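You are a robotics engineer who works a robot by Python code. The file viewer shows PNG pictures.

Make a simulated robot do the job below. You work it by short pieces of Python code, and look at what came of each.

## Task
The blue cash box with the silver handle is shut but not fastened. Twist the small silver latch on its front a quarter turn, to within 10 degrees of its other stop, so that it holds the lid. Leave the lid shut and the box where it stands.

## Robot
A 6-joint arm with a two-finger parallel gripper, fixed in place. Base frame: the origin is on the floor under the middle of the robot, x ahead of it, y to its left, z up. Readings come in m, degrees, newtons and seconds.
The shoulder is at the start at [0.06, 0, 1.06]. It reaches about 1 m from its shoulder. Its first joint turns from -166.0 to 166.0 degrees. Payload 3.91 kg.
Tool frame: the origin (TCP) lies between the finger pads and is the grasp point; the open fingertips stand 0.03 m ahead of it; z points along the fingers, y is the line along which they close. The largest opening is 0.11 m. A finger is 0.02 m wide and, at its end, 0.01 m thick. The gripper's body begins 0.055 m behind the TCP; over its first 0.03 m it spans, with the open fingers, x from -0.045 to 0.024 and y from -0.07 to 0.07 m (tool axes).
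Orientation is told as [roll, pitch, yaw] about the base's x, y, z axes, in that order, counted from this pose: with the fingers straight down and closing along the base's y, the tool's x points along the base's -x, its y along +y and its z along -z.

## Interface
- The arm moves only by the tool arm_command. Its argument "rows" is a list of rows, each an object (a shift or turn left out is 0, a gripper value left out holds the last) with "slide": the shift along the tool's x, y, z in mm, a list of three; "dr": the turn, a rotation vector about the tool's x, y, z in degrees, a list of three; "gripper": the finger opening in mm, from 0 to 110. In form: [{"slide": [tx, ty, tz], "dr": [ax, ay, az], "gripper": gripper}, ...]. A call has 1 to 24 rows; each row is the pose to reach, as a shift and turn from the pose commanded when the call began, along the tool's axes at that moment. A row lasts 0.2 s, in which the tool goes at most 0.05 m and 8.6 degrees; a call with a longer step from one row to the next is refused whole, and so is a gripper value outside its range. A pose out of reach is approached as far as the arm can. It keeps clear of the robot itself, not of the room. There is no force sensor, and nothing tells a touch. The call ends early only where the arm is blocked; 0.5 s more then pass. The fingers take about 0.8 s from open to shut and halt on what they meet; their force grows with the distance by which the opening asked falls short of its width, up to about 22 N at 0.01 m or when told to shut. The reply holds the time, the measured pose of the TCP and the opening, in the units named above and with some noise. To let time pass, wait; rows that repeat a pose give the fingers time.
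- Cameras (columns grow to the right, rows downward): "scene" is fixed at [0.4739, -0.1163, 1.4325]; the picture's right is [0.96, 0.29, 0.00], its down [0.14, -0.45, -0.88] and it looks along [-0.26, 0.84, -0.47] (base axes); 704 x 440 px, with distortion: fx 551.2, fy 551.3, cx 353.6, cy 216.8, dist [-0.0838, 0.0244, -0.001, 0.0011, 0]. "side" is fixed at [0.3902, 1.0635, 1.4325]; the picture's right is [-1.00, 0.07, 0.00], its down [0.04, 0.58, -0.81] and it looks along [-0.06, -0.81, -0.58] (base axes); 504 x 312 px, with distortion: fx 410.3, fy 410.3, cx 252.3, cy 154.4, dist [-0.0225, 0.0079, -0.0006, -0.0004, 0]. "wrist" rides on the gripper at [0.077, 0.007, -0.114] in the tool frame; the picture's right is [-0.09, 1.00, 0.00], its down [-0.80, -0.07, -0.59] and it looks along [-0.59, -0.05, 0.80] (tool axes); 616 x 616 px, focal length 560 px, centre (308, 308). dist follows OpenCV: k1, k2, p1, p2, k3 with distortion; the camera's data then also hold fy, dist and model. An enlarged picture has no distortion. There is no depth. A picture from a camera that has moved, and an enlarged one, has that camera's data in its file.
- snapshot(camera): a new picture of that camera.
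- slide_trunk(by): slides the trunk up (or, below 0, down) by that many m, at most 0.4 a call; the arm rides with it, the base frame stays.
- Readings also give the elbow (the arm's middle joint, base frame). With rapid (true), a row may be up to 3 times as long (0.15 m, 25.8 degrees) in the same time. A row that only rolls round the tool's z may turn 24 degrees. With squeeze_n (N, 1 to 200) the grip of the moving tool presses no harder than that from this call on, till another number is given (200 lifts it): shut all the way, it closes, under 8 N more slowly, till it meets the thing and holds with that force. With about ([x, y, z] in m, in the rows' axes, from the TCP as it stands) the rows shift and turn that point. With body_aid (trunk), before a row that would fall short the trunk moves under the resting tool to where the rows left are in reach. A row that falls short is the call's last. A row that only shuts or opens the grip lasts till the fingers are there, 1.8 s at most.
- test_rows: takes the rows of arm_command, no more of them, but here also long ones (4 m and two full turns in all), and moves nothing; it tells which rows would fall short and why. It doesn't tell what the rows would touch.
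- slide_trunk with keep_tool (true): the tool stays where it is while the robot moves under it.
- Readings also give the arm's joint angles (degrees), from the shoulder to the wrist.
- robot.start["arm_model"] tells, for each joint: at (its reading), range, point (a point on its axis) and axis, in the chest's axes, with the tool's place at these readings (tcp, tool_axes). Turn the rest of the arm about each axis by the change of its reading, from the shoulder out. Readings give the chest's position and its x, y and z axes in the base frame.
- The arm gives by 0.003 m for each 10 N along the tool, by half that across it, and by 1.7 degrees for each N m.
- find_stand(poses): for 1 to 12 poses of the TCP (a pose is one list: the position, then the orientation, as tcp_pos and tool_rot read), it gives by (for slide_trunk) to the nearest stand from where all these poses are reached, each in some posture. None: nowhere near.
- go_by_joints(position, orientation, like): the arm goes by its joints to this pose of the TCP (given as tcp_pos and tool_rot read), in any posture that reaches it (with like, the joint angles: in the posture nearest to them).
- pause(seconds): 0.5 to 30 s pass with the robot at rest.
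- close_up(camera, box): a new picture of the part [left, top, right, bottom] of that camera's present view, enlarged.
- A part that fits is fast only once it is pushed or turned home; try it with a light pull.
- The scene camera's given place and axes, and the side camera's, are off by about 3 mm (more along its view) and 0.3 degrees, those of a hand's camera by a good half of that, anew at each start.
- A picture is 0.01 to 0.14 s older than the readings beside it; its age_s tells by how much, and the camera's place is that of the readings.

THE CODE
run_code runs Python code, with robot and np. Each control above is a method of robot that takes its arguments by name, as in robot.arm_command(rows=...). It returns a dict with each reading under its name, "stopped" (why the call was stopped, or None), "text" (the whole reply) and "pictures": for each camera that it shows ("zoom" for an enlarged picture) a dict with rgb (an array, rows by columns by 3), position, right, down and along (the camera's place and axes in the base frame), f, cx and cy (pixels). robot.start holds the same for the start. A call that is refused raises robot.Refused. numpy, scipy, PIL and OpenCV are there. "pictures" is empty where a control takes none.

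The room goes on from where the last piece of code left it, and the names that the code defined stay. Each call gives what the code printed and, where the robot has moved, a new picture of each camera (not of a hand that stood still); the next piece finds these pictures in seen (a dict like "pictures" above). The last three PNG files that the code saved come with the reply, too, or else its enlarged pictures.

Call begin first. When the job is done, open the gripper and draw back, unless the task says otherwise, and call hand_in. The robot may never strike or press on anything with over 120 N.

Request:
begin()

```text
The code runs in /workdir/runs/start0.
time: 0.0
tcp_pos: [0.1393, 0.3306, 1.1018]
tool_rot: [-0.2, 0.0, 0.0]
opening: 0.1098
joint angles: [-87.4, 9.3, 0.0, 103.4, 0.0, 67.3, 87.4]
elbow: [0.0613, 0.0191, 1.4902]
trunk travel left (down, up): [-0.475, 0.065]
chest position: [-0.0001, 0.0007, 1.0599]
chest axes: [[1.0, 0.0, 0.0004], [0.0, 1.0, -0.0008], [-0.0004, 0.0008, 1.0]]
at 0 s; pictures: scene, wrist, side
```

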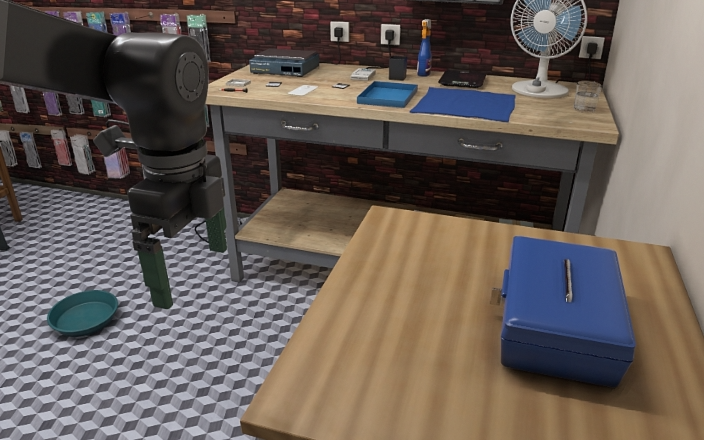

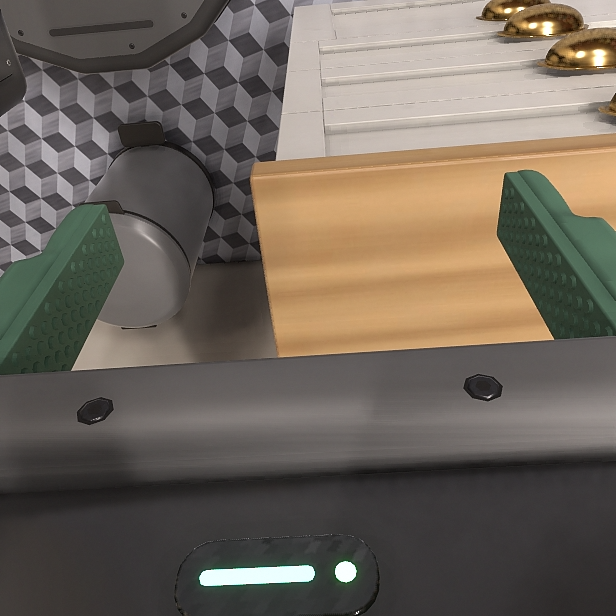

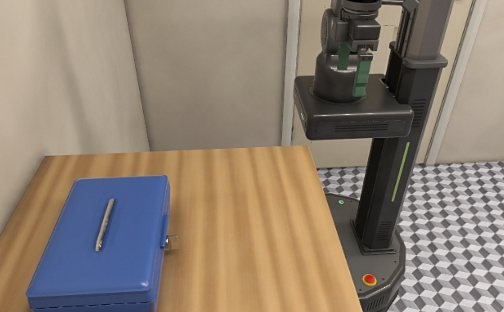

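```python
print(robot.start['text'])
print({k:v for k,v in robot.start.items() if k not in('pictures','text')})
for c,p in robot.start['pictures'].items():
    print(c,{k:v for k,v in p.items() if k!='rgb'})
z1=robot.close_up(camera='scene',box=[460,255,560,330])
z2=robot.close_up(camera='side',box=[130,205,210,275])
z3=robot.close_up(camera='scene',box=[440,220,680,400])
for z in (z1,z2,z3): print(z['text'],{k:v for k,v in z['pictures']['zoom'].items() if k!='rgb'})
```

```text
time: 0.0
tcp_pos: [0.1393, 0.3306, 1.1018]
tool_rot: [-0.2, 0.0, 0.0]
opening: 0.1098
joint angles: [-87.4, 9.3, 0.0, 103.4, 0.0, 67.3, 87.4]
elbow: [0.0613, 0.0191, 1.4902]
trunk travel left (down, up): [-0.475, 0.065]
chest position: [-0.0001, 0.0007, 1.0599]
chest axes: [[1.0, 0.0, 0.0004], [0.0, 1.0, -0.0008], [-0.0004, 0.0008, 1.0]]
{'stopped': None, 'time': 0.0, 'tcp_pos': [0.1393, 0.3306, 1.1018], 'tool_rot': [-0.2, 0.0, 0.0], 'opening': 0.1098, 'joint angles': [-87.4, 9.3, 0.0, 103.4, 0.0, 67.3, 87.4], 'elbow': [0.0613, 0.0191, 1.4902], 'trunk travel left (down, up)': [-0.475, 0.065], 'chest position': [-0.0001, 0.0007, 1.0599], 'chest axes': [[1.0, 0.0, 0.0004], [0.0, 1.0, -0.0008], [-0.0004, 0.0008, 1.0]], 'arm_model': {'at': [-87.37, 9.3, 0.0, 103.37, 0.0, 67.33, 87.37], 'range': [[-164.0, 164.0], [-84.0, 118.0], [0.0, 0.0], [2.0, 152.0], [-164.0, 164.0], [-115.0, 115.0], [-172.0, 172.0]], 'point': [[0.0604, -0.0007, -0.1799], [0.0604, -0.0009, 0.0001], [0.0614, 0.0198, 0.1274], [0.0615, 0.0189, 0.4325], [0.0655, 0.1059, 0.3421], [0.1408, 0.3286, 0.2479], [0.1408, 0.3287, 0.1779]], 'axis': [[-0.0004, 0.0008, -1.0], [-0.9989, 0.0458, 0.0004], [0.0, 0.0, 0.0], [-0.9989, 0.0458, 0.0004], [0.0421, 0.9221, -0.3847], [-0.9989, 0.0458, 0.0004], [-0.0004, 0.0008, -1.0]], 'slides': [False, False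, False, False, False, False, False], 'tcp': [0.1408, 0.3288, 0.0429], 'tool_axes': [[-1.0, -0.0001, 0.0004], [-0.0001, 1.0, 0.0008], [-0.0004, 0.0008, -1.0]]}}
scene {'position': array([ 0.4739, -0.1163,  1.4325]), 'right': array([0.9562, 0.2926, 0.    ]), 'down': array([ 0.137 , -0.4476, -0.8837]), 'along': array([-0.2586,  0.845 , -0.4681]), 'f': 551.2, 'cx': 353.6, 'cy': 216.8, 'fy': 551.3, 'dist': array([-0.0838,  0.0244, -0.001 ,  0.0011,  0.    ]), 'model': 'radial', 'age_s': 0.097}
wrist {'position': array([0.0625, 0.3377, 1.2169]), 'right': array([ 0.0877,  0.9961, -0.0021]), 'down': array([ 0.8007, -0.0693,  0.595 ]), 'along': array([ 0.5925, -0.0539, -0.8038]), 'f': 560.4, 'cx': 308.0, 'cy': 308.0, 'age_s': 0.104}
side {'position': array([0.3902, 1.0635, 1.4325]), 'right': array([-0.9975,  0.0712,  0.    ]), 'down': array([ 0.0416,  0.5822, -0.8119]), 'along': array([-0.0578, -0.8099, -0.5837]), 'f': 410.3, 'cx': 252.3, 'cy': 154.4, 'fy': 410.3, 'dist': array([-0.0225,  0.0079, -0.0006, -0.0004,  0.    ]), 'model': 'radial', 'age_s': 0.093}
5.76 times; it has an f, cx and cy of its own {'position': array([ 0.4739, -0.1163,  1.4325]), 'right': array([0.9562, 0.2926, 0.    ]), 'down': array([ 0.137 , -0.4476, -0.8837]), 'along': array([-0.2586,  0.845 , -0.4681]), 'f': 3176.6, 'cx': -558.7, 'cy': -221.1, 'age_s': 0.097}
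4.43 times; it has an f, cx and cy of its own {'position': array([0.3902, 1.0635, 1.4325]), 'right': array([-0.9975,  0.0712,  0.    ]), 'down': array([ 0.0416,  0.5822, -0.8119]), 'along': array([-0.0578, -0.8099, -0.5837]), 'f': 1818.8, 'cx': 617.8, 'cy': -224.4, 'age_s': 0.093}
2.36 times; it has an f, cx and cy of its own {'position': array([ 0.4739, -0.1163,  1.4325]), 'right': array([0.9562, 0.2926, 0.    ]), 'down': array([ 0.137 , -0.4476, -0.8837]), 'along': array([-0.2586,  0.845 , -0.4681]), 'f': 1302.7, 'cx': -149.6, 'cy': -7.7, 'age_s': 0.097}
at 0 s; pictures: 002_zoom.png, 003_zoom.png, 004_zoom.png
```

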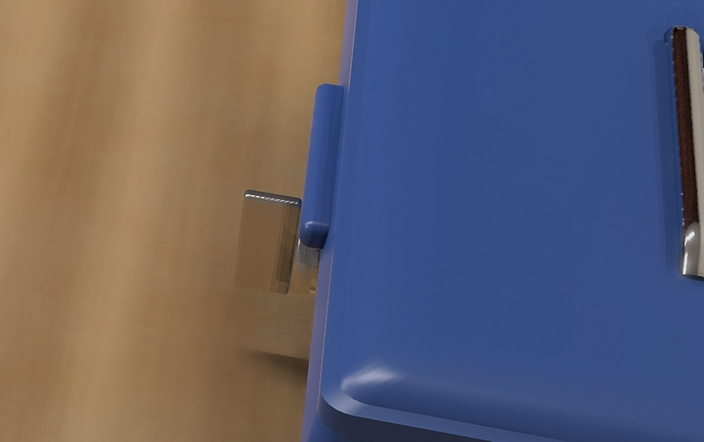

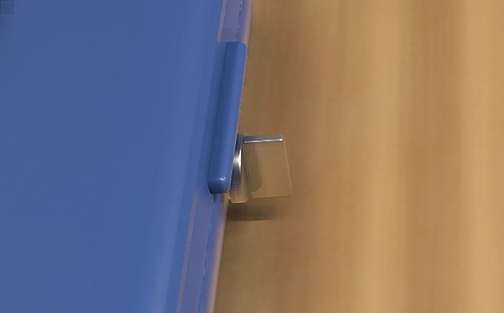

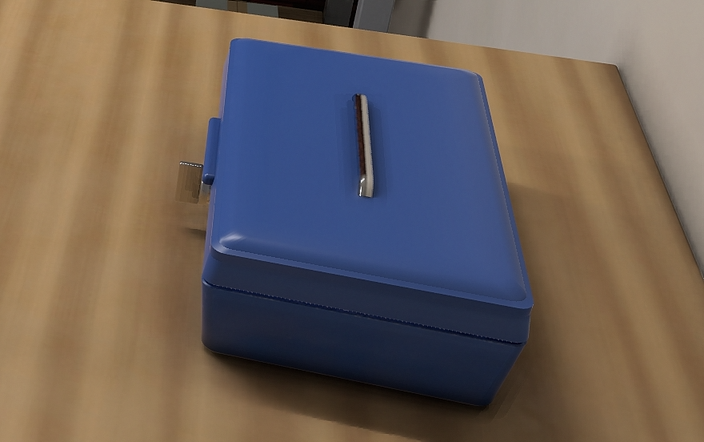

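```python
import cv2
from scipy.spatial.transform import Rotation as Rot
def ray(p,u,v):
    if 'dist' in p:
        K=np.array([[p['f'],0,p['cx']],[0,p['fy'],p['cy']],[0,0,1]])
        x,y=cv2.undistortPoints(np.array([[[u,v]]],float),K,np.array(p['dist']))[0,0]
    else:
        x,y=(u-p['cx'])/p['f'],(v-p['cy'])/p['f']
    d=np.array(p['along'])+x*np.array(p['right'])+y*np.array(p['down'])
    return np.array(p['position']),d/np.linalg.norm(d)
def tri(*rs):
    A=np.zeros((3,3));b=np.zeros(3)
    for o,d in rs:
        M=np.eye(3)-np.outer(d,d);A+=M;b+=M@o
    X=np.linalg.solve(A,b)
    return X.round(4),[round(float(np.linalg.norm(np.cross(X-o,d))),4) for o,d in rs]
def onz(r,z):
    o,d=r;return (o+d*(z-o[2])/d[2]).round(4)
def proj(p,X):
    v=np.array(X)-p['position']
    return np.array([p['cx']+p['f']*(v@p['right'])/(v@p['along']),p['cy']+p['f']*(v@p['down'])/(v@p['along'])])
a=z1['pictures']['zoom'];b=z2['pictures']['zoom']
for n,s,t in [('top out',(246,191),(283,136)),('top in',(301,199),(244,137)),('bot out',(234,288),(292,196)),('bot in',(289,293),(250,199)),('lip -y',(314,226),(236,43)),('lip +y',(328,86),(219,182))]:
    print(n,tri(ray(a,*s),ray(b,*t)))
S=robot.start['pictures']['scene'];D=robot.start['pictures']['side']
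for n,s,t in [('lid front -y',(505,324),(167,177)),('lid front +y',(515,237),(156,303)),('lid back -y',(634,345),(76,180)),('lid back +y',(616,251),(27,295)),('table -y front',(241,423),(308,146))]:
    print(n,tri(ray(S,*s),ray(D,*t)))
z4=robot.close_up(camera='side',box=[0,150,260,312])
```

```text
top out (array([0.4764, 0.6018, 0.9467]), [0.0013, 0.0013])
top in (array([0.4903, 0.6018, 0.9471]), [0.0012, 0.0012])
bot out (array([0.4766, 0.602 , 0.9151]), [0.0011, 0.0011])
bot in (array([0.4913, 0.6031, 0.9159]), [0.0016, 0.0016])
lip -y (array([0.4941, 0.5689, 0.962 ]), [0.0016, 0.0016])
lip +y (array([0.4936, 0.6356, 0.9616]), [0.0014, 0.0014])
lid front -y (array([0.4995, 0.4843, 0.9731]), [0.0018, 0.0018])
lid front +y (array([0.4964, 0.7363, 0.9649]), [0.0038, 0.0038])
lid back -y (array([0.6588, 0.4846, 0.9751]), [0.0014, 0.0014])
lid back +y (array([0.6598, 0.7203, 0.9748]), [0.0003, 0.0003])
table -y front (array([0.2048, 0.2934, 0.8954]), [0.0014, 0.0014])
at 0 s; pictures: 005_zoom.png
```

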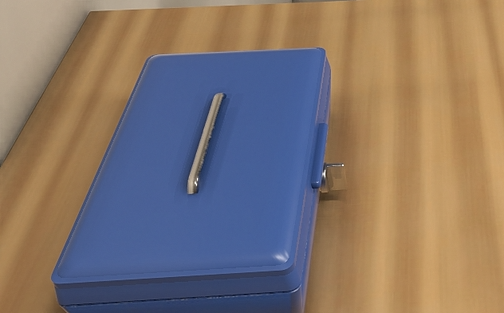

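```python
R0=np.diag([-1.,1,-1])
def Rof(rpy): return Rot.from_euler('xyz',rpy,degrees=True).as_matrix()@R0
def rpyof(R): return Rot.from_matrix(R@R0).as_euler('xyz',degrees=True)
last=robot.start
def cur(): return np.array(last['tcp_pos']),Rof(last['tool_rot'])
def rows_for(poses,p0=None,Rc=None,grip=None):
    if p0 is None: p0,Rc=cur()
    rows=[]
    for p,R in poses:
        r={'slide':[float(v) for v in Rc.T@(np.array(p)-p0)*1000],'dr':[float(v) for v in Rot.from_matrix(Rc.T@R).as_rotvec(degrees=True)]}
        if grip is not None: r['gripper']=grip
        rows.append(r)
    return rows
def line(p,R,step=0.03,astep=6,p0=None,Rc=None):
    if p0 is None: p0,Rc=cur()
    p=np.array(p,float)
    rv=Rot.from_matrix(Rc.T@R).as_rotvec()
    n=int(max(1,np.ceil(np.linalg.norm(p-p0)/step),np.ceil(np.degrees(np.linalg.norm(rv))/astep)))
    return [(p0+(p-p0)*k/n,Rc@Rot.from_rotvec(rv*k/n).as_matrix()) for k in range(1,n+1)]
def show(r):
    print({k:r.get(k) for k in ('stopped','time','tcp_pos','tool_rot','opening','joint angles','elbow')})
def move(p,R,step=0.03,astep=6,grip=None,**kw):
    global last
    ps=line(p,R,step,astep)
    assert len(ps)<=24,len(ps)
    last=robot.arm_command(rows=rows_for(ps,grip=grip),**kw); show(last); return last
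def Rt(t,th=0):
    return Rot.from_euler('x',th,degrees=True).as_matrix()@Rof([0,-t,0])
L=np.array([0.483,0.602,0.931])
for th in (-50,0,50):
    R=Rt(25,th); p=L-0.02*R[:,2]
    print(th,rpyof(R).round(1),robot.find_stand(poses=[list(map(float,p))+list(map(float,rpyof(R)))])['text'])
ps=line([0.39,0.602,1.02],Rt(35))
print(len(ps),robot.test_rows(rows=rows_for(ps))['text'])
```

```text
-50 [-52.7 -15.8  19.7] by: None
0 [  0. -25.   0.] by: 0.0
50 [ 52.7 -15.8 -19.7] by: 0.0
13 every row is in reach
at 0 s; pictures: scene, wrist, side
```

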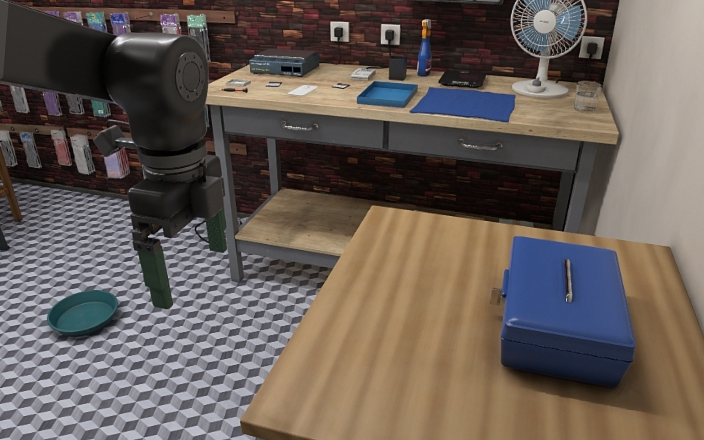

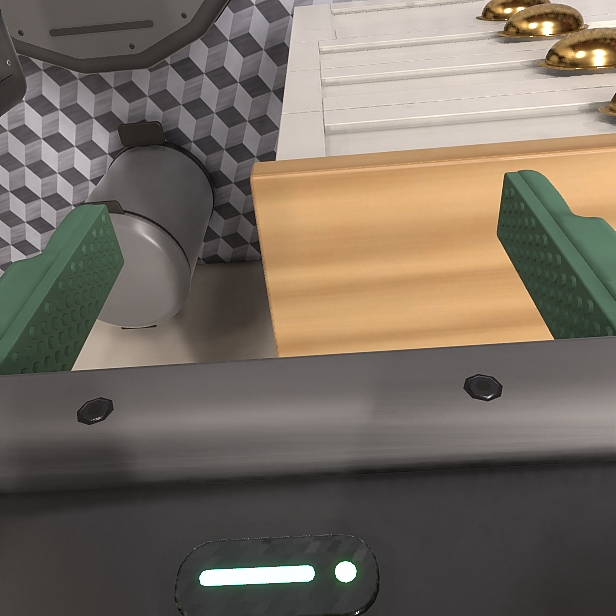

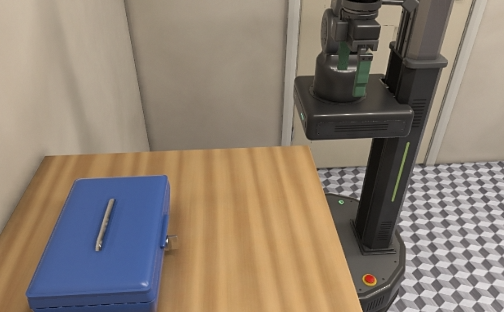

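```python
r=move([0.39,0.602,1.02],Rt(35))
```

```text
{'stopped': None, 'time': 3.1, 'tcp_pos': [0.3907, 0.6014, 1.0191], 'tool_rot': [0.2, -34.9, -0.5], 'opening': 0.1098, 'joint angles': [-75.0, 53.3, 0.0, 63.1, -39.7, 60.0, 94.7], 'elbow': [0.1426, 0.3031, 1.3576]}
at 3 s; pictures: scene, wrist, side
```

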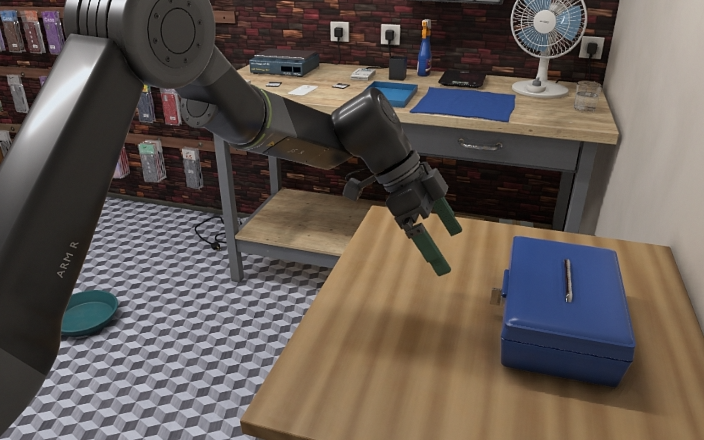

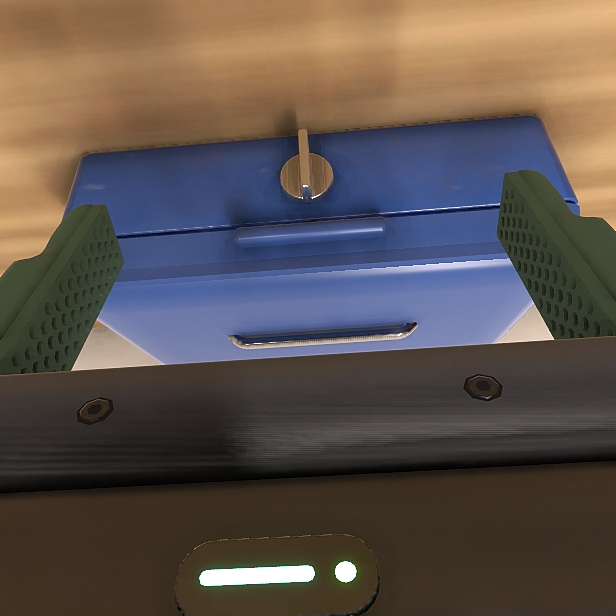

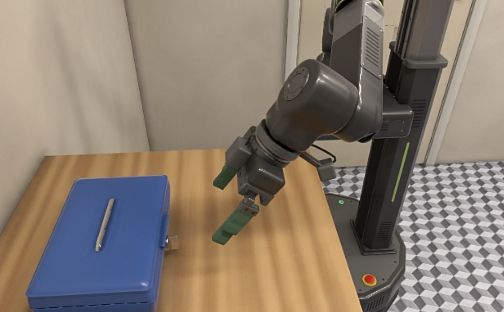

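```python
W1=seen['wrist']
w1=robot.close_up(camera='wrist',box=[245,105,365,225])['pictures']['zoom']
w1b=robot.close_up(camera='wrist',box=[170,60,450,340])['pictures']['zoom']
print({k:v for k,v in w1.items() if k!='rgb'})
```

```text
{'position': array([0.2626, 0.6099, 1.0693]), 'right': array([0.0759, 0.9956, 0.0547]), 'down': array([ 0.3147, -0.0759,  0.9461]), 'along': array([ 0.9462, -0.0547, -0.319 ]), 'f': 2876.8, 'cx': 323.4, 'cy': 1042.1, 'age_s': 0.104}
at 3 s; pictures: 013_zoom.png, 014_zoom.png
```

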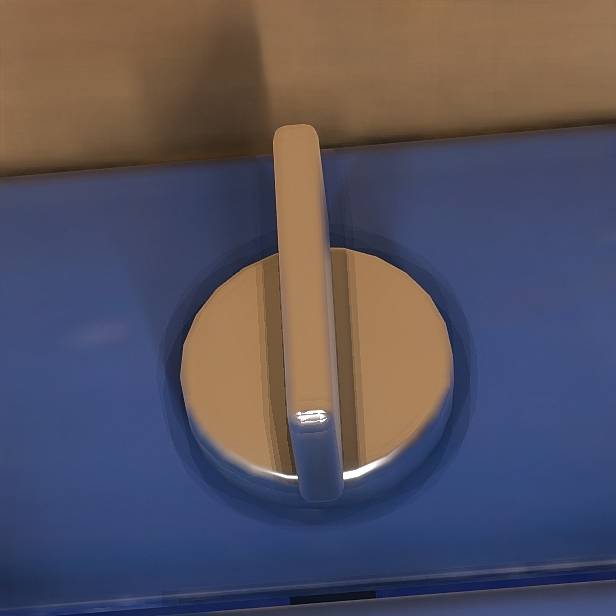

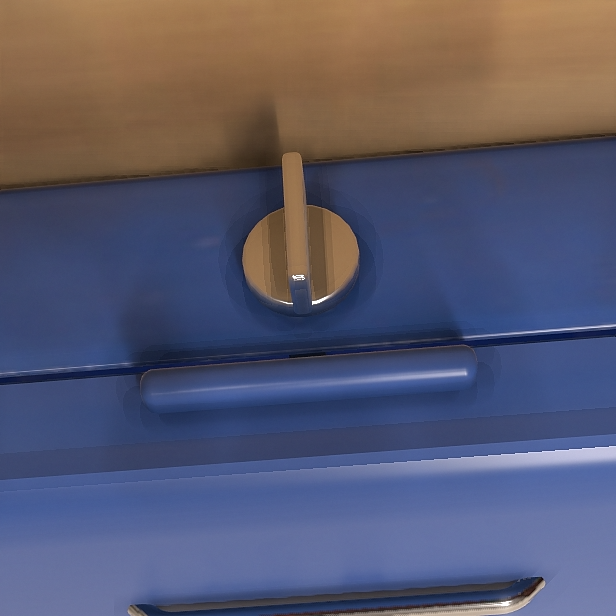

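```python
r=move([0.42,0.602,0.975],Rt(48),step=0.015,astep=4)
W2=r['pictures']['wrist']
u,v=proj(W2,L);print(u,v)
w2=robot.close_up(camera='wrist',box=[int(u-70),int(v-70),int(u+70),int(v+70)])['pictures']['zoom']
w2b=robot.close_up(camera='wrist',box=[int(u-110),int(v-60),int(u+110),int(v+160)])['pictures']['zoom']
```

```text
{'stopped': None, 'time': 5.2, 'tcp_pos': [0.4205, 0.6015, 0.9781], 'tool_rot': [-0.2, -48.3, 0.5], 'opening': 0.1098, 'joint angles': [-73.7, 58.5, 0.0, 68.5, -60.5, 55.1, 111.2], 'elbow': [0.1552, 0.3288, 1.3298]}
Traceback (most recent call last):
  File "code6", line 2, in <module>
    W2=r['pictures']['wrist']
       ~~~~~~~~~~~~~^^^^^^^^^
KeyError: 'wrist'
at 5 s; pictures: scene, wrist, side
```

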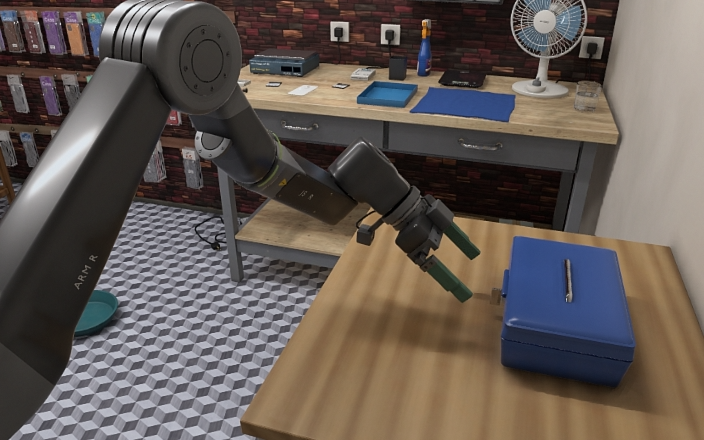

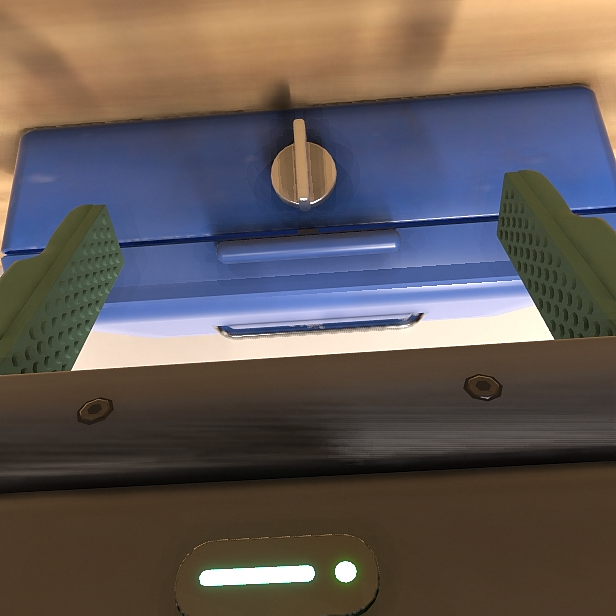

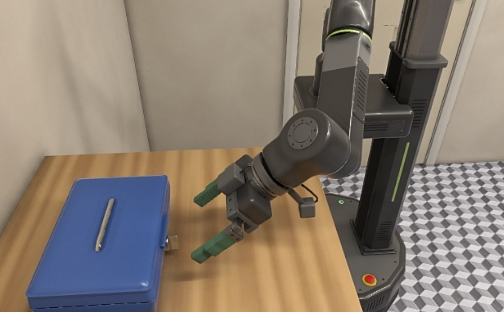

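```python
W2=seen['wrist']
print(proj(W2,L))
w2=robot.close_up(camera='wrist',box=[245,105,365,225])['pictures']['zoom']
w2b=robot.close_up(camera='wrist',box=[245,180,365,280])['pictures']['zoom']
s2=robot.close_up(camera='scene',box=[400,220,540,330])['pictures']['zoom']
print({k:v for k,v in w2.items() if k!='rgb'})
last=robot.pause(seconds=0.5);show(last)
```

```text
[310.60428477 177.42682492]
{'position': array([0.2847, 0.607 , 0.9975]), 'right': array([0.0515, 0.9966, 0.0644]), 'down': array([ 0.092 , -0.0689,  0.9934]), 'along': array([ 0.9944, -0.0453, -0.0952]), 'f': 2876.8, 'cx': 323.4, 'cy': 1042.1, 'age_s': 0.087}
{'stopped': None, 'time': 5.7, 'tcp_pos': [0.4206, 0.6016, 0.9778], 'tool_rot': [-0.2, -48.3, 0.5], 'opening': 0.1098, 'joint angles': [-73.7, 58.5, 0.0, 68.5, -60.5, 55.1, 111.1], 'elbow': [0.1552, 0.3288, 1.3298]}
at 6 s; pictures: scene, wrist, side, 017_zoom.png, 018_zoom.png, 019_zoom.png
```

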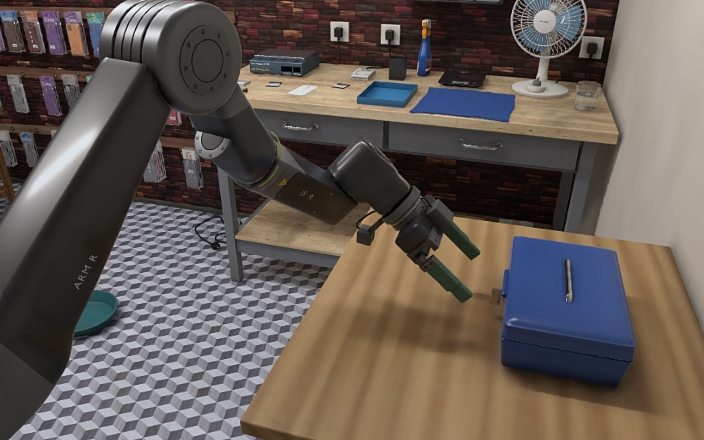

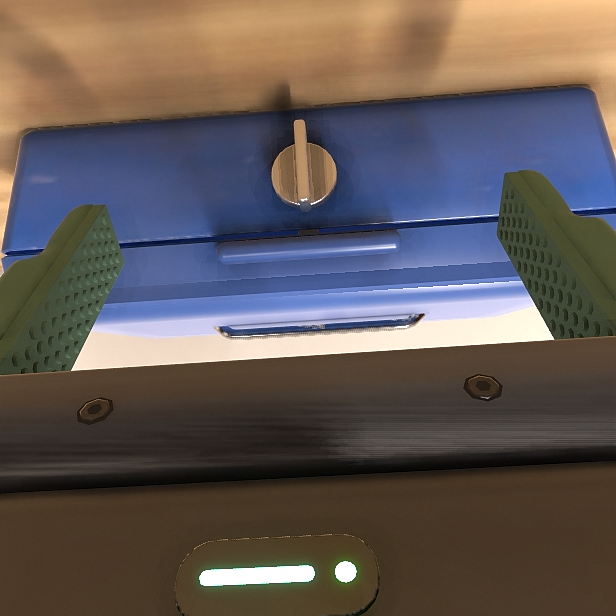

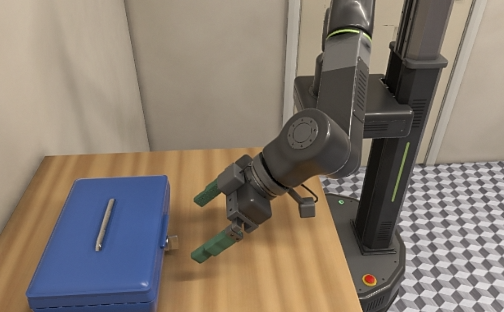

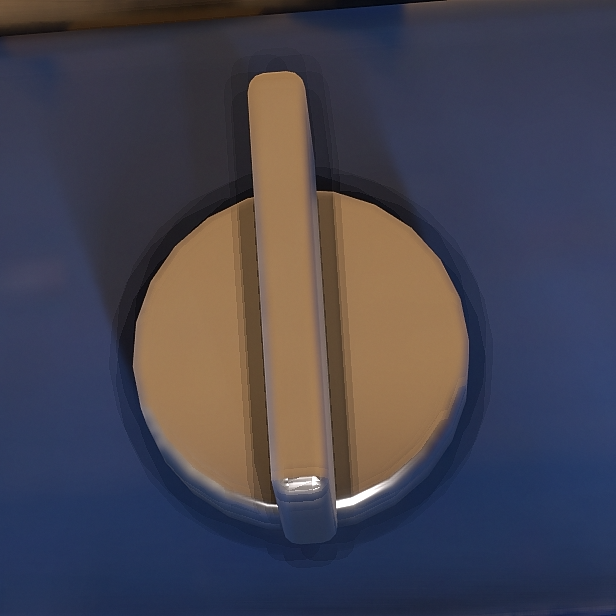

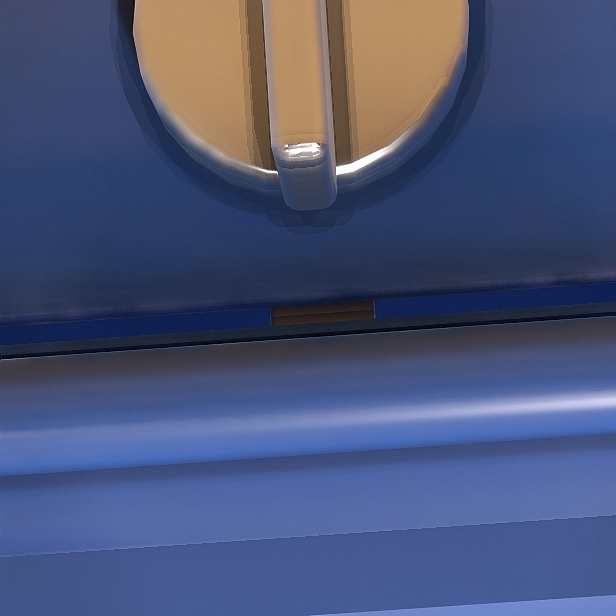

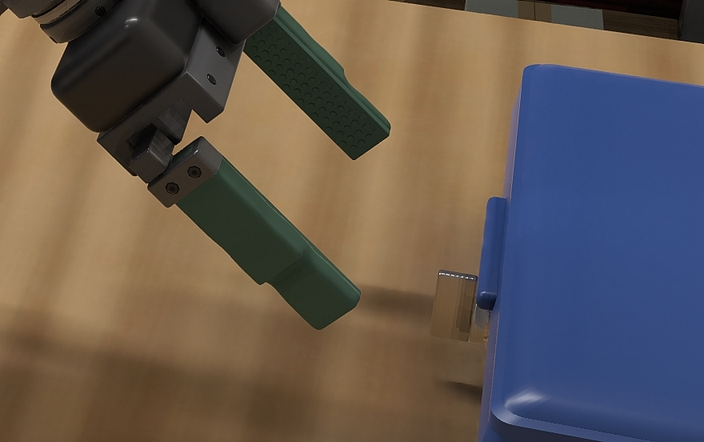

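```python
print('top out',tri(ray(w1,311,416),ray(w2,302,485)),tri(ray(w1,311,416),ray(w2,302,485),ray(a,246,195),ray(b,283,139)))
print('bot out',tri(ray(w1,295,127),ray(w2,276,74)),tri(ray(w1,295,127),ray(w2,276,74),ray(a,234,288),ray(b,292,196)))
print('top in',tri(ray(w1,322,500),ray(w2,311,542)),tri(ray(w1,322,500),ray(w2,311,542),ray(a,301,199),ray(b,244,137)))
print('rose l',tri(ray(w1,181,372),ray(w2,133,360)),'r',tri(ray(w1,453,357),ray(w2,469,342)))
print('bottom edge l',tri(ray(W1,84,154),ray(W2,24,130)),'r',tri(ray(W1,538,116),ray(W2,587,85)))
print('lip l',tri(ray(W1,235,236),ray(W2,217,252)),'r',tri(ray(W1,385,226),ray(W2,400,240)))
# box yaw from lid edges
c=z3['pictures']['zoom']
for n,uv in [('gap front -y',(203,281)),('gap back -y',(527,343))]: print(n,onz(ray(c,*uv),0.953))
for n,uv in [('handle -y',(366,190)),('handle +y',(360,97))]: print(n,onz(ray(c,*uv),0.995))
for n,uv in [('bot front -y',(205,349)),('bot back -y',(487,406))]: print(n,onz(ray(c,*uv),0.897))
for t in (15,25,35,45):
  out=[]
  for th in (-50,-45,-40,-30,-20,45,55):
    R=Rt(t,th); p=L-0.018*R[:,2]
    out.append((th,robot.find_stand(poses=[list(map(float,p))+list(map(float,rpyof(R)))])['text']))
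  print(t,out)
```

```text
top out (array([0.4777, 0.5994, 0.9405]), [0.0001, 0.0001]) (array([0.4761, 0.6002, 0.9429]), [0.0014, 0.002, 0.0029, 0.0021])
bot out (array([0.4786, 0.5994, 0.9108]), [0.0002, 0.0002]) (array([0.4762, 0.6003, 0.9134]), [0.001, 0.0017, 0.0023, 0.0018])
top in (array([0.492 , 0.5992, 0.9407]), [0.0001, 0.0001]) (array([0.4898, 0.6   , 0.9439]), [0.0018, 0.0026, 0.0036, 0.0025])
rose l (array([0.4933, 0.5868, 0.9254]), [0.0002, 0.0002]) r (array([0.4945, 0.6119, 0.9257]), [0.0002, 0.0002])
bottom edge l (array([0.5047, 0.4835, 0.8937]), [0.0003, 0.0003]) r (array([0.5131, 0.7187, 0.8908]), [0.0006, 0.0006])
lip l (array([0.494 , 0.5644, 0.9536]), [0.0003, 0.0003]) r (array([0.4966, 0.634 , 0.9537]), [0.0001, 0.0001])
gap front -y [0.496  0.4795 0.953 ]
gap back -y [0.6606 0.479  0.953 ]
handle -y [0.5761 0.5324 0.995 ]
handle +y [0.5765 0.6331 0.995 ]
bot front -y [0.5035 0.4886 0.897 ]
bot back -y [0.6543 0.4886 0.897 ]
15 [(-50, 'by: None'), (-45, 'by: None'), (-40, 'by: None'), (-30, 'by: None'), (-20, 'by: None'), (45, 'by: 0.0'), (55, 'by: 0.0')]
25 [(-50, 'by: None'), (-45, 'by: None'), (-40, 'by: None'), (-30, 'by: None'), (-20, 'by: 0.0'), (45, 'by: -0.1'), (55, 'by: 0.0')]
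35 [(-50, 'by: None'), (-45, 'by: None'), (-40, 'by: None'), (-30, 'by: None'), (-20, 'by: 0.0'), (45, 'by: 0.0'), (55, 'by: 0.0')]
45 [(-50, 'by: None'), (-45, 'by: None'), (-40, 'by: 0.0'), (-30, 'by: 0.0'), (-20, 'by: 0.0'), (45, 'by: 0.0'), (55, 'by: 0.0')]
at 6 s; pictures: scene, wrist, side
```

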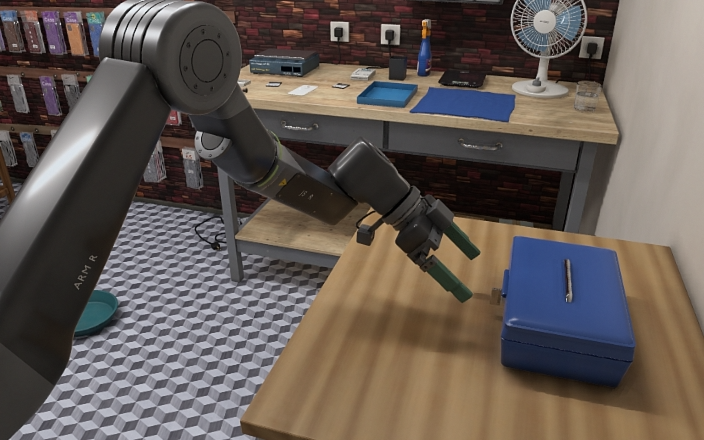

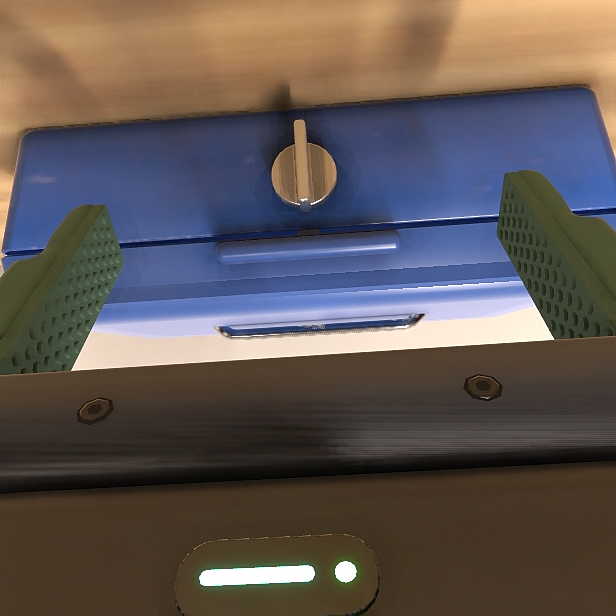

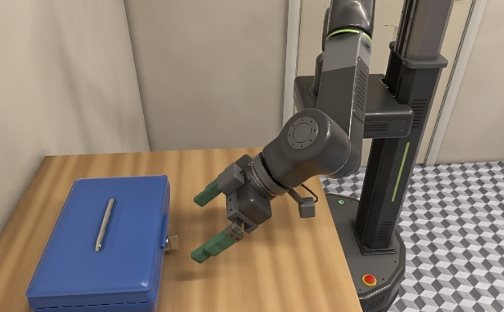

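```python
def tcp_for_corner(C,R):
    # C: the fingertip's corner nearest the box (mid-plane between the pads)
    return np.array(C)+0.01*R[:,0]-0.03*R[:,2]
R=Rt(25)
r=move(tcp_for_corner([0.462,0.600,0.928],R),R,step=0.01,astep=3,grip=20)
last=robot.pause(seconds=0.7);show(last)
s3=robot.close_up(camera='scene',box=[440,255,540,330])['pictures']['zoom']
d3=robot.close_up(camera='side',box=[145,205,235,275])['pictures']['zoom']
w3=robot.close_up(camera='wrist',box=[200,120,400,320])['pictures']['zoom']
```

```text
{'stopped': None, 'time': 7.6, 'tcp_pos': [0.4401, 0.5989, 0.9511], 'tool_rot': [0.3, -24.8, -0.1], 'opening': 0.0196, 'joint angles': [-68.8, 60.4, 0.0, 56.0, -27.7, 57.0, 82.8], 'elbow': [0.1856, 0.3279, 1.3155]}
{'stopped': None, 'time': 8.3, 'tcp_pos': [0.4398, 0.5987, 0.9512], 'tool_rot': [0.3, -24.9, -0.1], 'opening': 0.0196, 'joint angles': [-68.8, 60.3, 0.0, 56.1, -27.8, 57.1, 82.9], 'elbow': [0.1856, 0.3279, 1.3155]}
at 8 s; pictures: scene, wrist, side, 053_zoom.png, 054_zoom.png, 055_zoom.png
```

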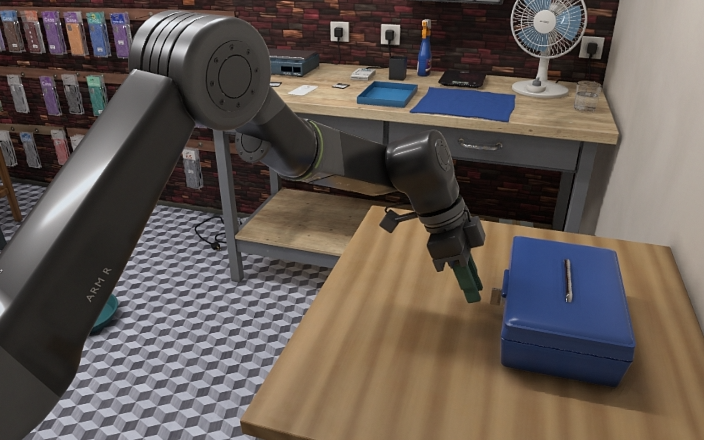

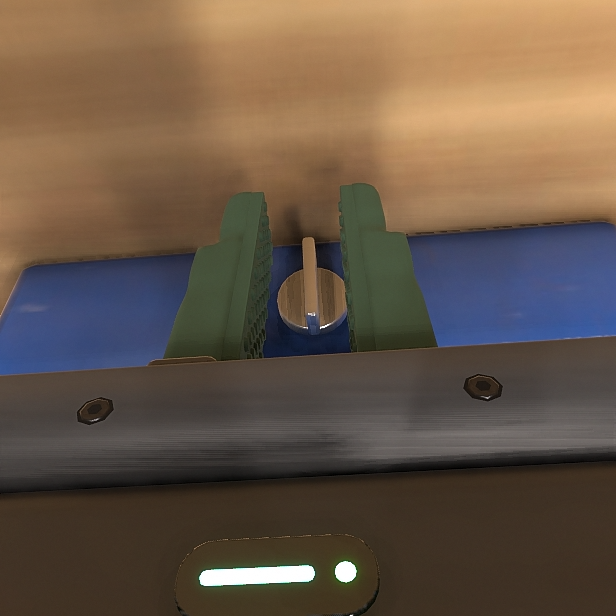

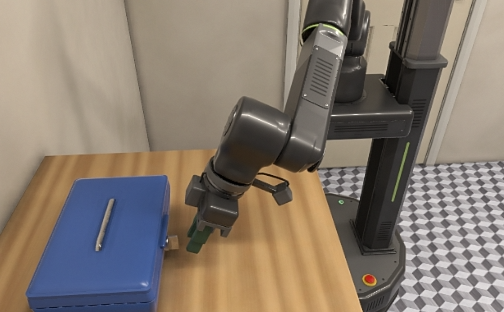

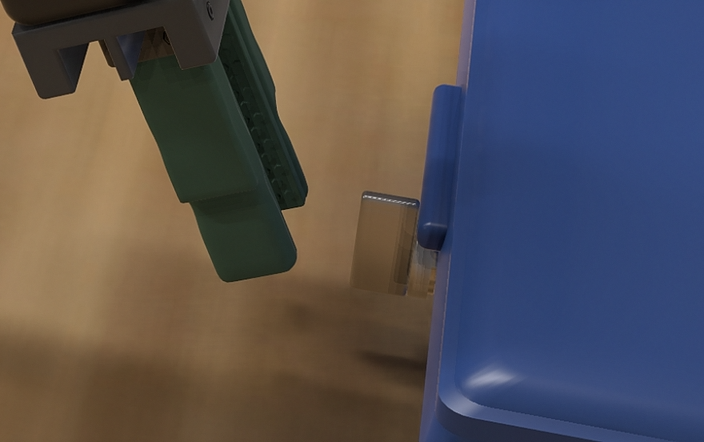

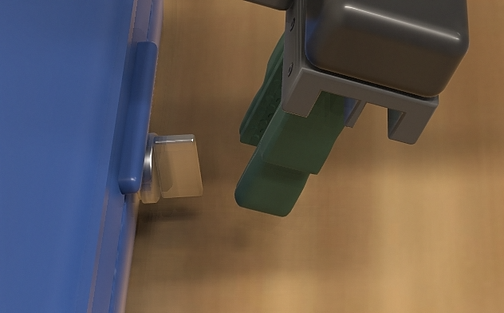

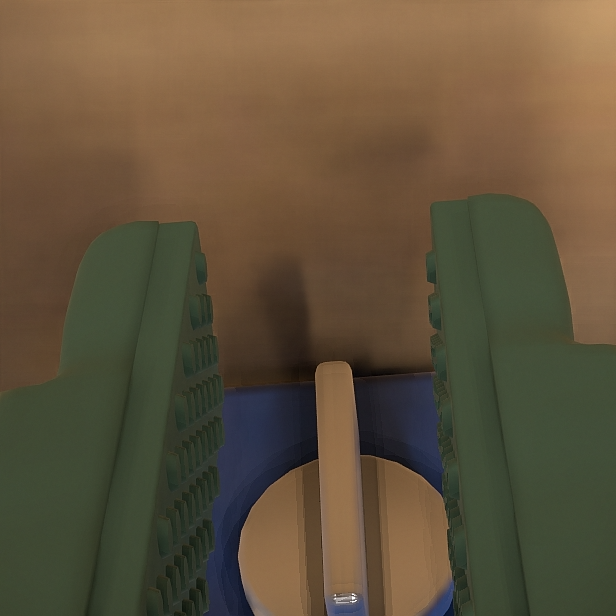

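```python
from PIL import Image
p,R=cur();op=last['opening']
def P(x,y,z): return p+R@np.array([x,y,z])
# far finger's inner leading corner in each camera
for nm,pic,s,uv in [('scene +y inner lead',s3,1,(305,206)),('side -y inner lead',d3,-1,(240,142))]:
    X=P(-0.01,s*op/2,0.03); o,d=ray(pic,*uv)
    print(nm,X.round(4),proj(pic,X).round(0),uv,'ray at same y',(o+d*(X[1]-o[1])/d[1]).round(4))
for nm,pic,s,uv in [('scene -y outer trail',s3,-1,(224,284)),('side +y outer trail',d3,1,(286,218))]:
    X=P(0.01,s*(op/2+0.008),0.03); o,d=ray(pic,*uv)
    print(nm,X.round(4),proj(pic,X).round(0),uv,'ray at same y',(o+d*(X[1]-o[1])/d[1]).round(4))
for s,uv in [(-1,(197,222)),(1,(431,202))]:
    X=P(0.01,s*op/2,0.03);print('wrist',proj(w3,X).round(0),uv)
print('top out',tri(ray(w1,311,416),ray(w2,302,485),ray(w3,345,599)))
print('bot out',tri(ray(w1,295,127),ray(w2,276,74),ray(w3,333,363)))
def draw(pic,name):
    im=pic['rgb'].copy()
    for s in(-1,1):
        pts=[P(-.01,s*op/2,0),P(-.01,s*op/2,.03),P(.01,s*op/2,.03),P(.01,s*op/2,0)]
        q=np.array([proj(pic,x) for x in pts]).round().astype(np.int32)
        cv2.polylines(im,[q],False,(255,255,0),1)
    Image.fromarray(im).save(name)
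draw(s3,'a.png');draw(d3,'b.png');draw(w3,'c.png')
```

```text
scene +y inner lead [0.4615 0.6086 0.9282] [306. 225.] (305, 206) ray at same y [0.4607 0.6086 0.9343]
side -y inner lead [0.4615 0.589  0.9282] [246. 143.] (240, 142) ray at same y [0.4636 0.589  0.9289]
scene -y outer trail [0.4434 0.5811 0.9197] [222. 299.] (224, 284) ray at same y [0.4434 0.5811 0.9246]
side +y outer trail [0.4434 0.6167 0.9199] [294. 213.] (286, 218) ray at same y [0.4466 0.6167 0.9176]
wrist [195. 238.] (197, 222)
wrist [411. 220.] (431, 202)
top out (array([0.4764, 0.5994, 0.9408]), [0.0005, 0.0002, 0.0005])
bot out (array([0.4761, 0.5995, 0.9119]), [0.0006, 0.0001, 0.0006])
at 8 s; pictures: a.png, b.png, c.png
```

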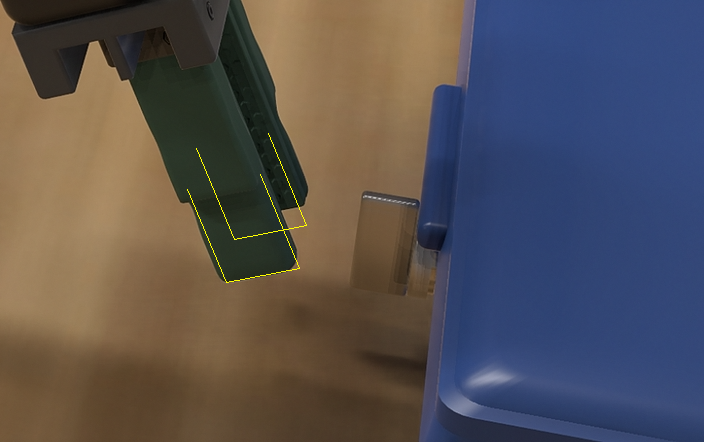

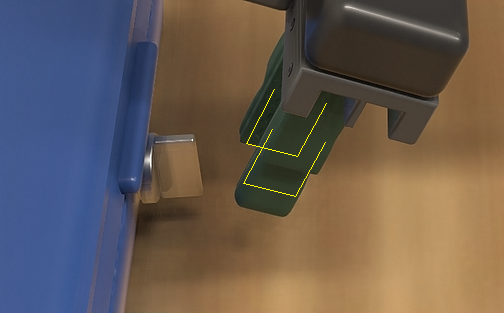

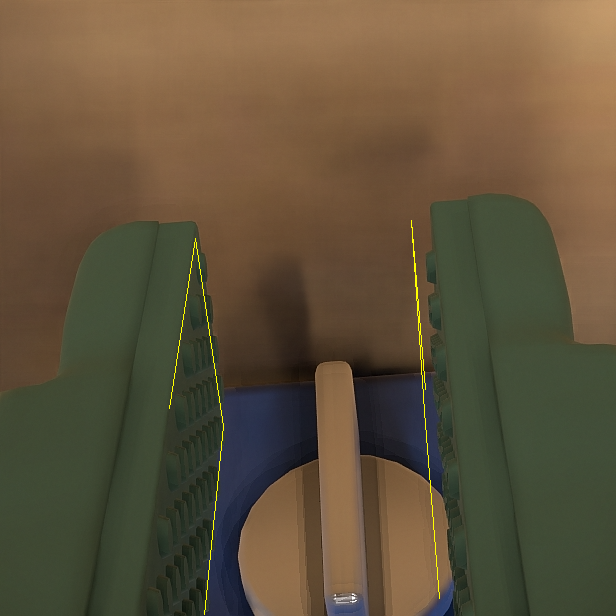

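```python
AX=np.array([0.483,0.5985,0.9278])
R=Rt(25)
r=move(tcp_for_corner([0.468,0.5985,0.9170],R),R,step=0.005)
r=move(tcp_for_corner([0.4865,0.5985,0.9165],R),R,step=0.004)
def look(sb=[450,255,550,330],db=[140,205,230,275],wb=[200,130,400,330]):
    global s3,d3,w3
    s3=robot.close_up(camera='scene',box=sb)['pictures']['zoom']
    d3=robot.close_up(camera='side',box=db)['pictures']['zoom']
    w3=robot.close_up(camera='wrist',box=wb)['pictures']['zoom']
look()
p,R=cur();print('corner',p-0.01*R[:,0]+0.03*R[:,2])
```

```text
{'stopped': None, 'time': 9.2, 'tcp_pos': [0.4481, 0.5998, 0.9389], 'tool_rot': [0.3, -24.9, -0.1], 'opening': 0.0196, 'joint angles': [-68.1, 61.7, 0.0, 55.5, -28.0, 56.1, 82.6], 'elbow': [0.1911, 0.3296, 1.3081]}
{'stopped': None, 'time': 10.6, 'tcp_pos': [0.4631, 0.5999, 0.9394], 'tool_rot': [-0.4, -25.0, 0.2], 'opening': 0.0196, 'joint angles': [-67.0, 62.7, 0.0, 53.1, -27.6, 57.4, 80.7], 'elbow': [0.1992, 0.3334, 1.302]}
corner [0.48484192 0.59976645 0.91643761]
at 11 s; pictures: scene, wrist, side, 059_zoom.png, 060_zoom.png, 061_zoom.png
```

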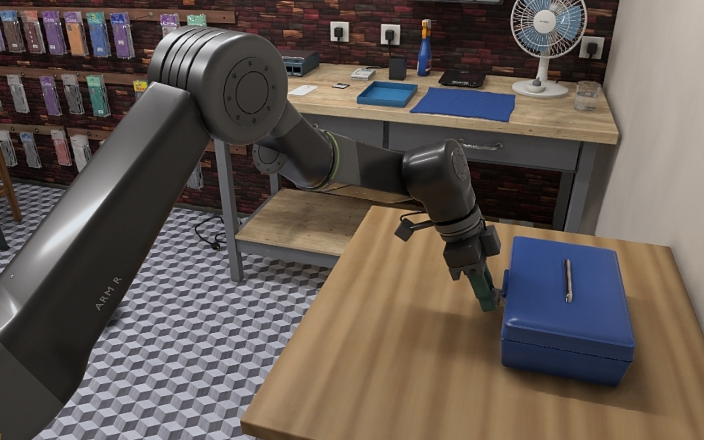

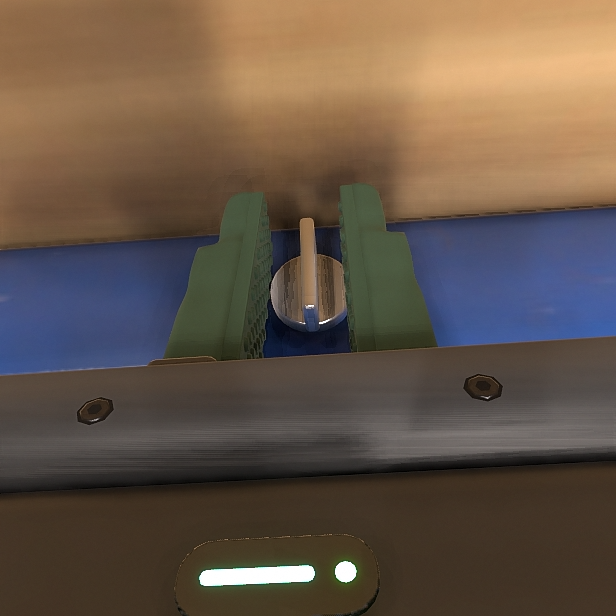

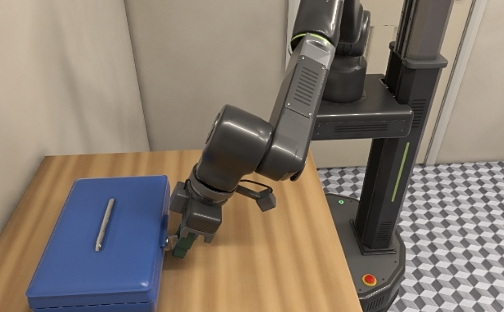

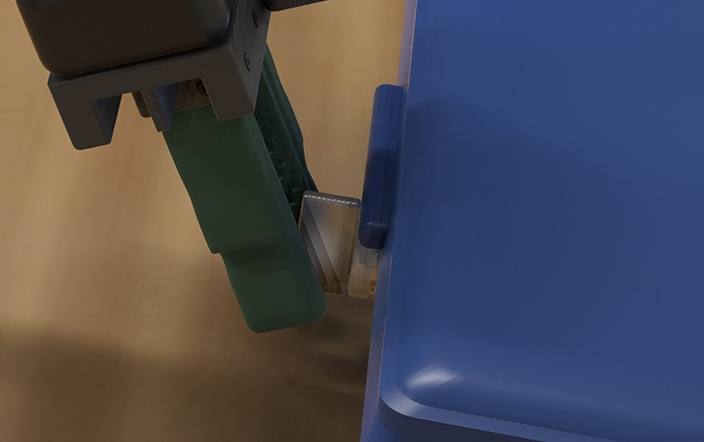

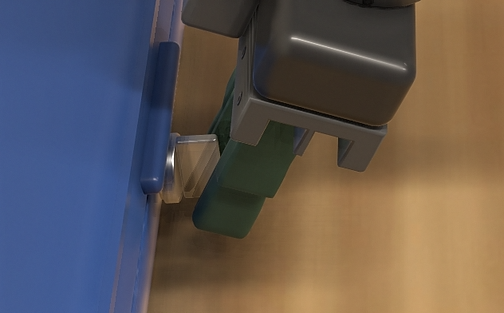

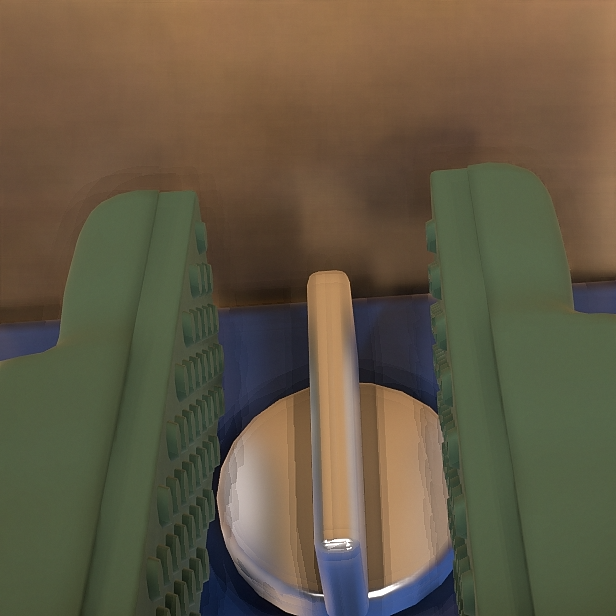

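```python
def nudge(d,grip=None,n=2,**kw):
    global last
    p,R=cur()
    last=robot.arm_command(rows=rows_for([(p+np.array(d)*k/n,R) for k in range(1,n+1)],grip=grip),**kw);show(last)
nudge([0.003,0.0005,0],grip=12,n=3)
look()
p,R=cur();print('corner',p-0.01*R[:,0]+0.03*R[:,2])
```

```text
{'stopped': None, 'time': 11.4, 'tcp_pos': [0.4661, 0.5999, 0.9396], 'tool_rot': [-0.5, -24.9, 0.2], 'opening': 0.0117, 'joint angles': [-66.9, 62.8, 0.0, 52.7, -27.5, 57.6, 80.4], 'elbow': [0.2005, 0.3298, 1.3016]}
corner [0.48780182 0.59971396 0.91660007]
at 11 s; pictures: scene, wrist, side, 064_zoom.png, 065_zoom.png, 066_zoom.png
```

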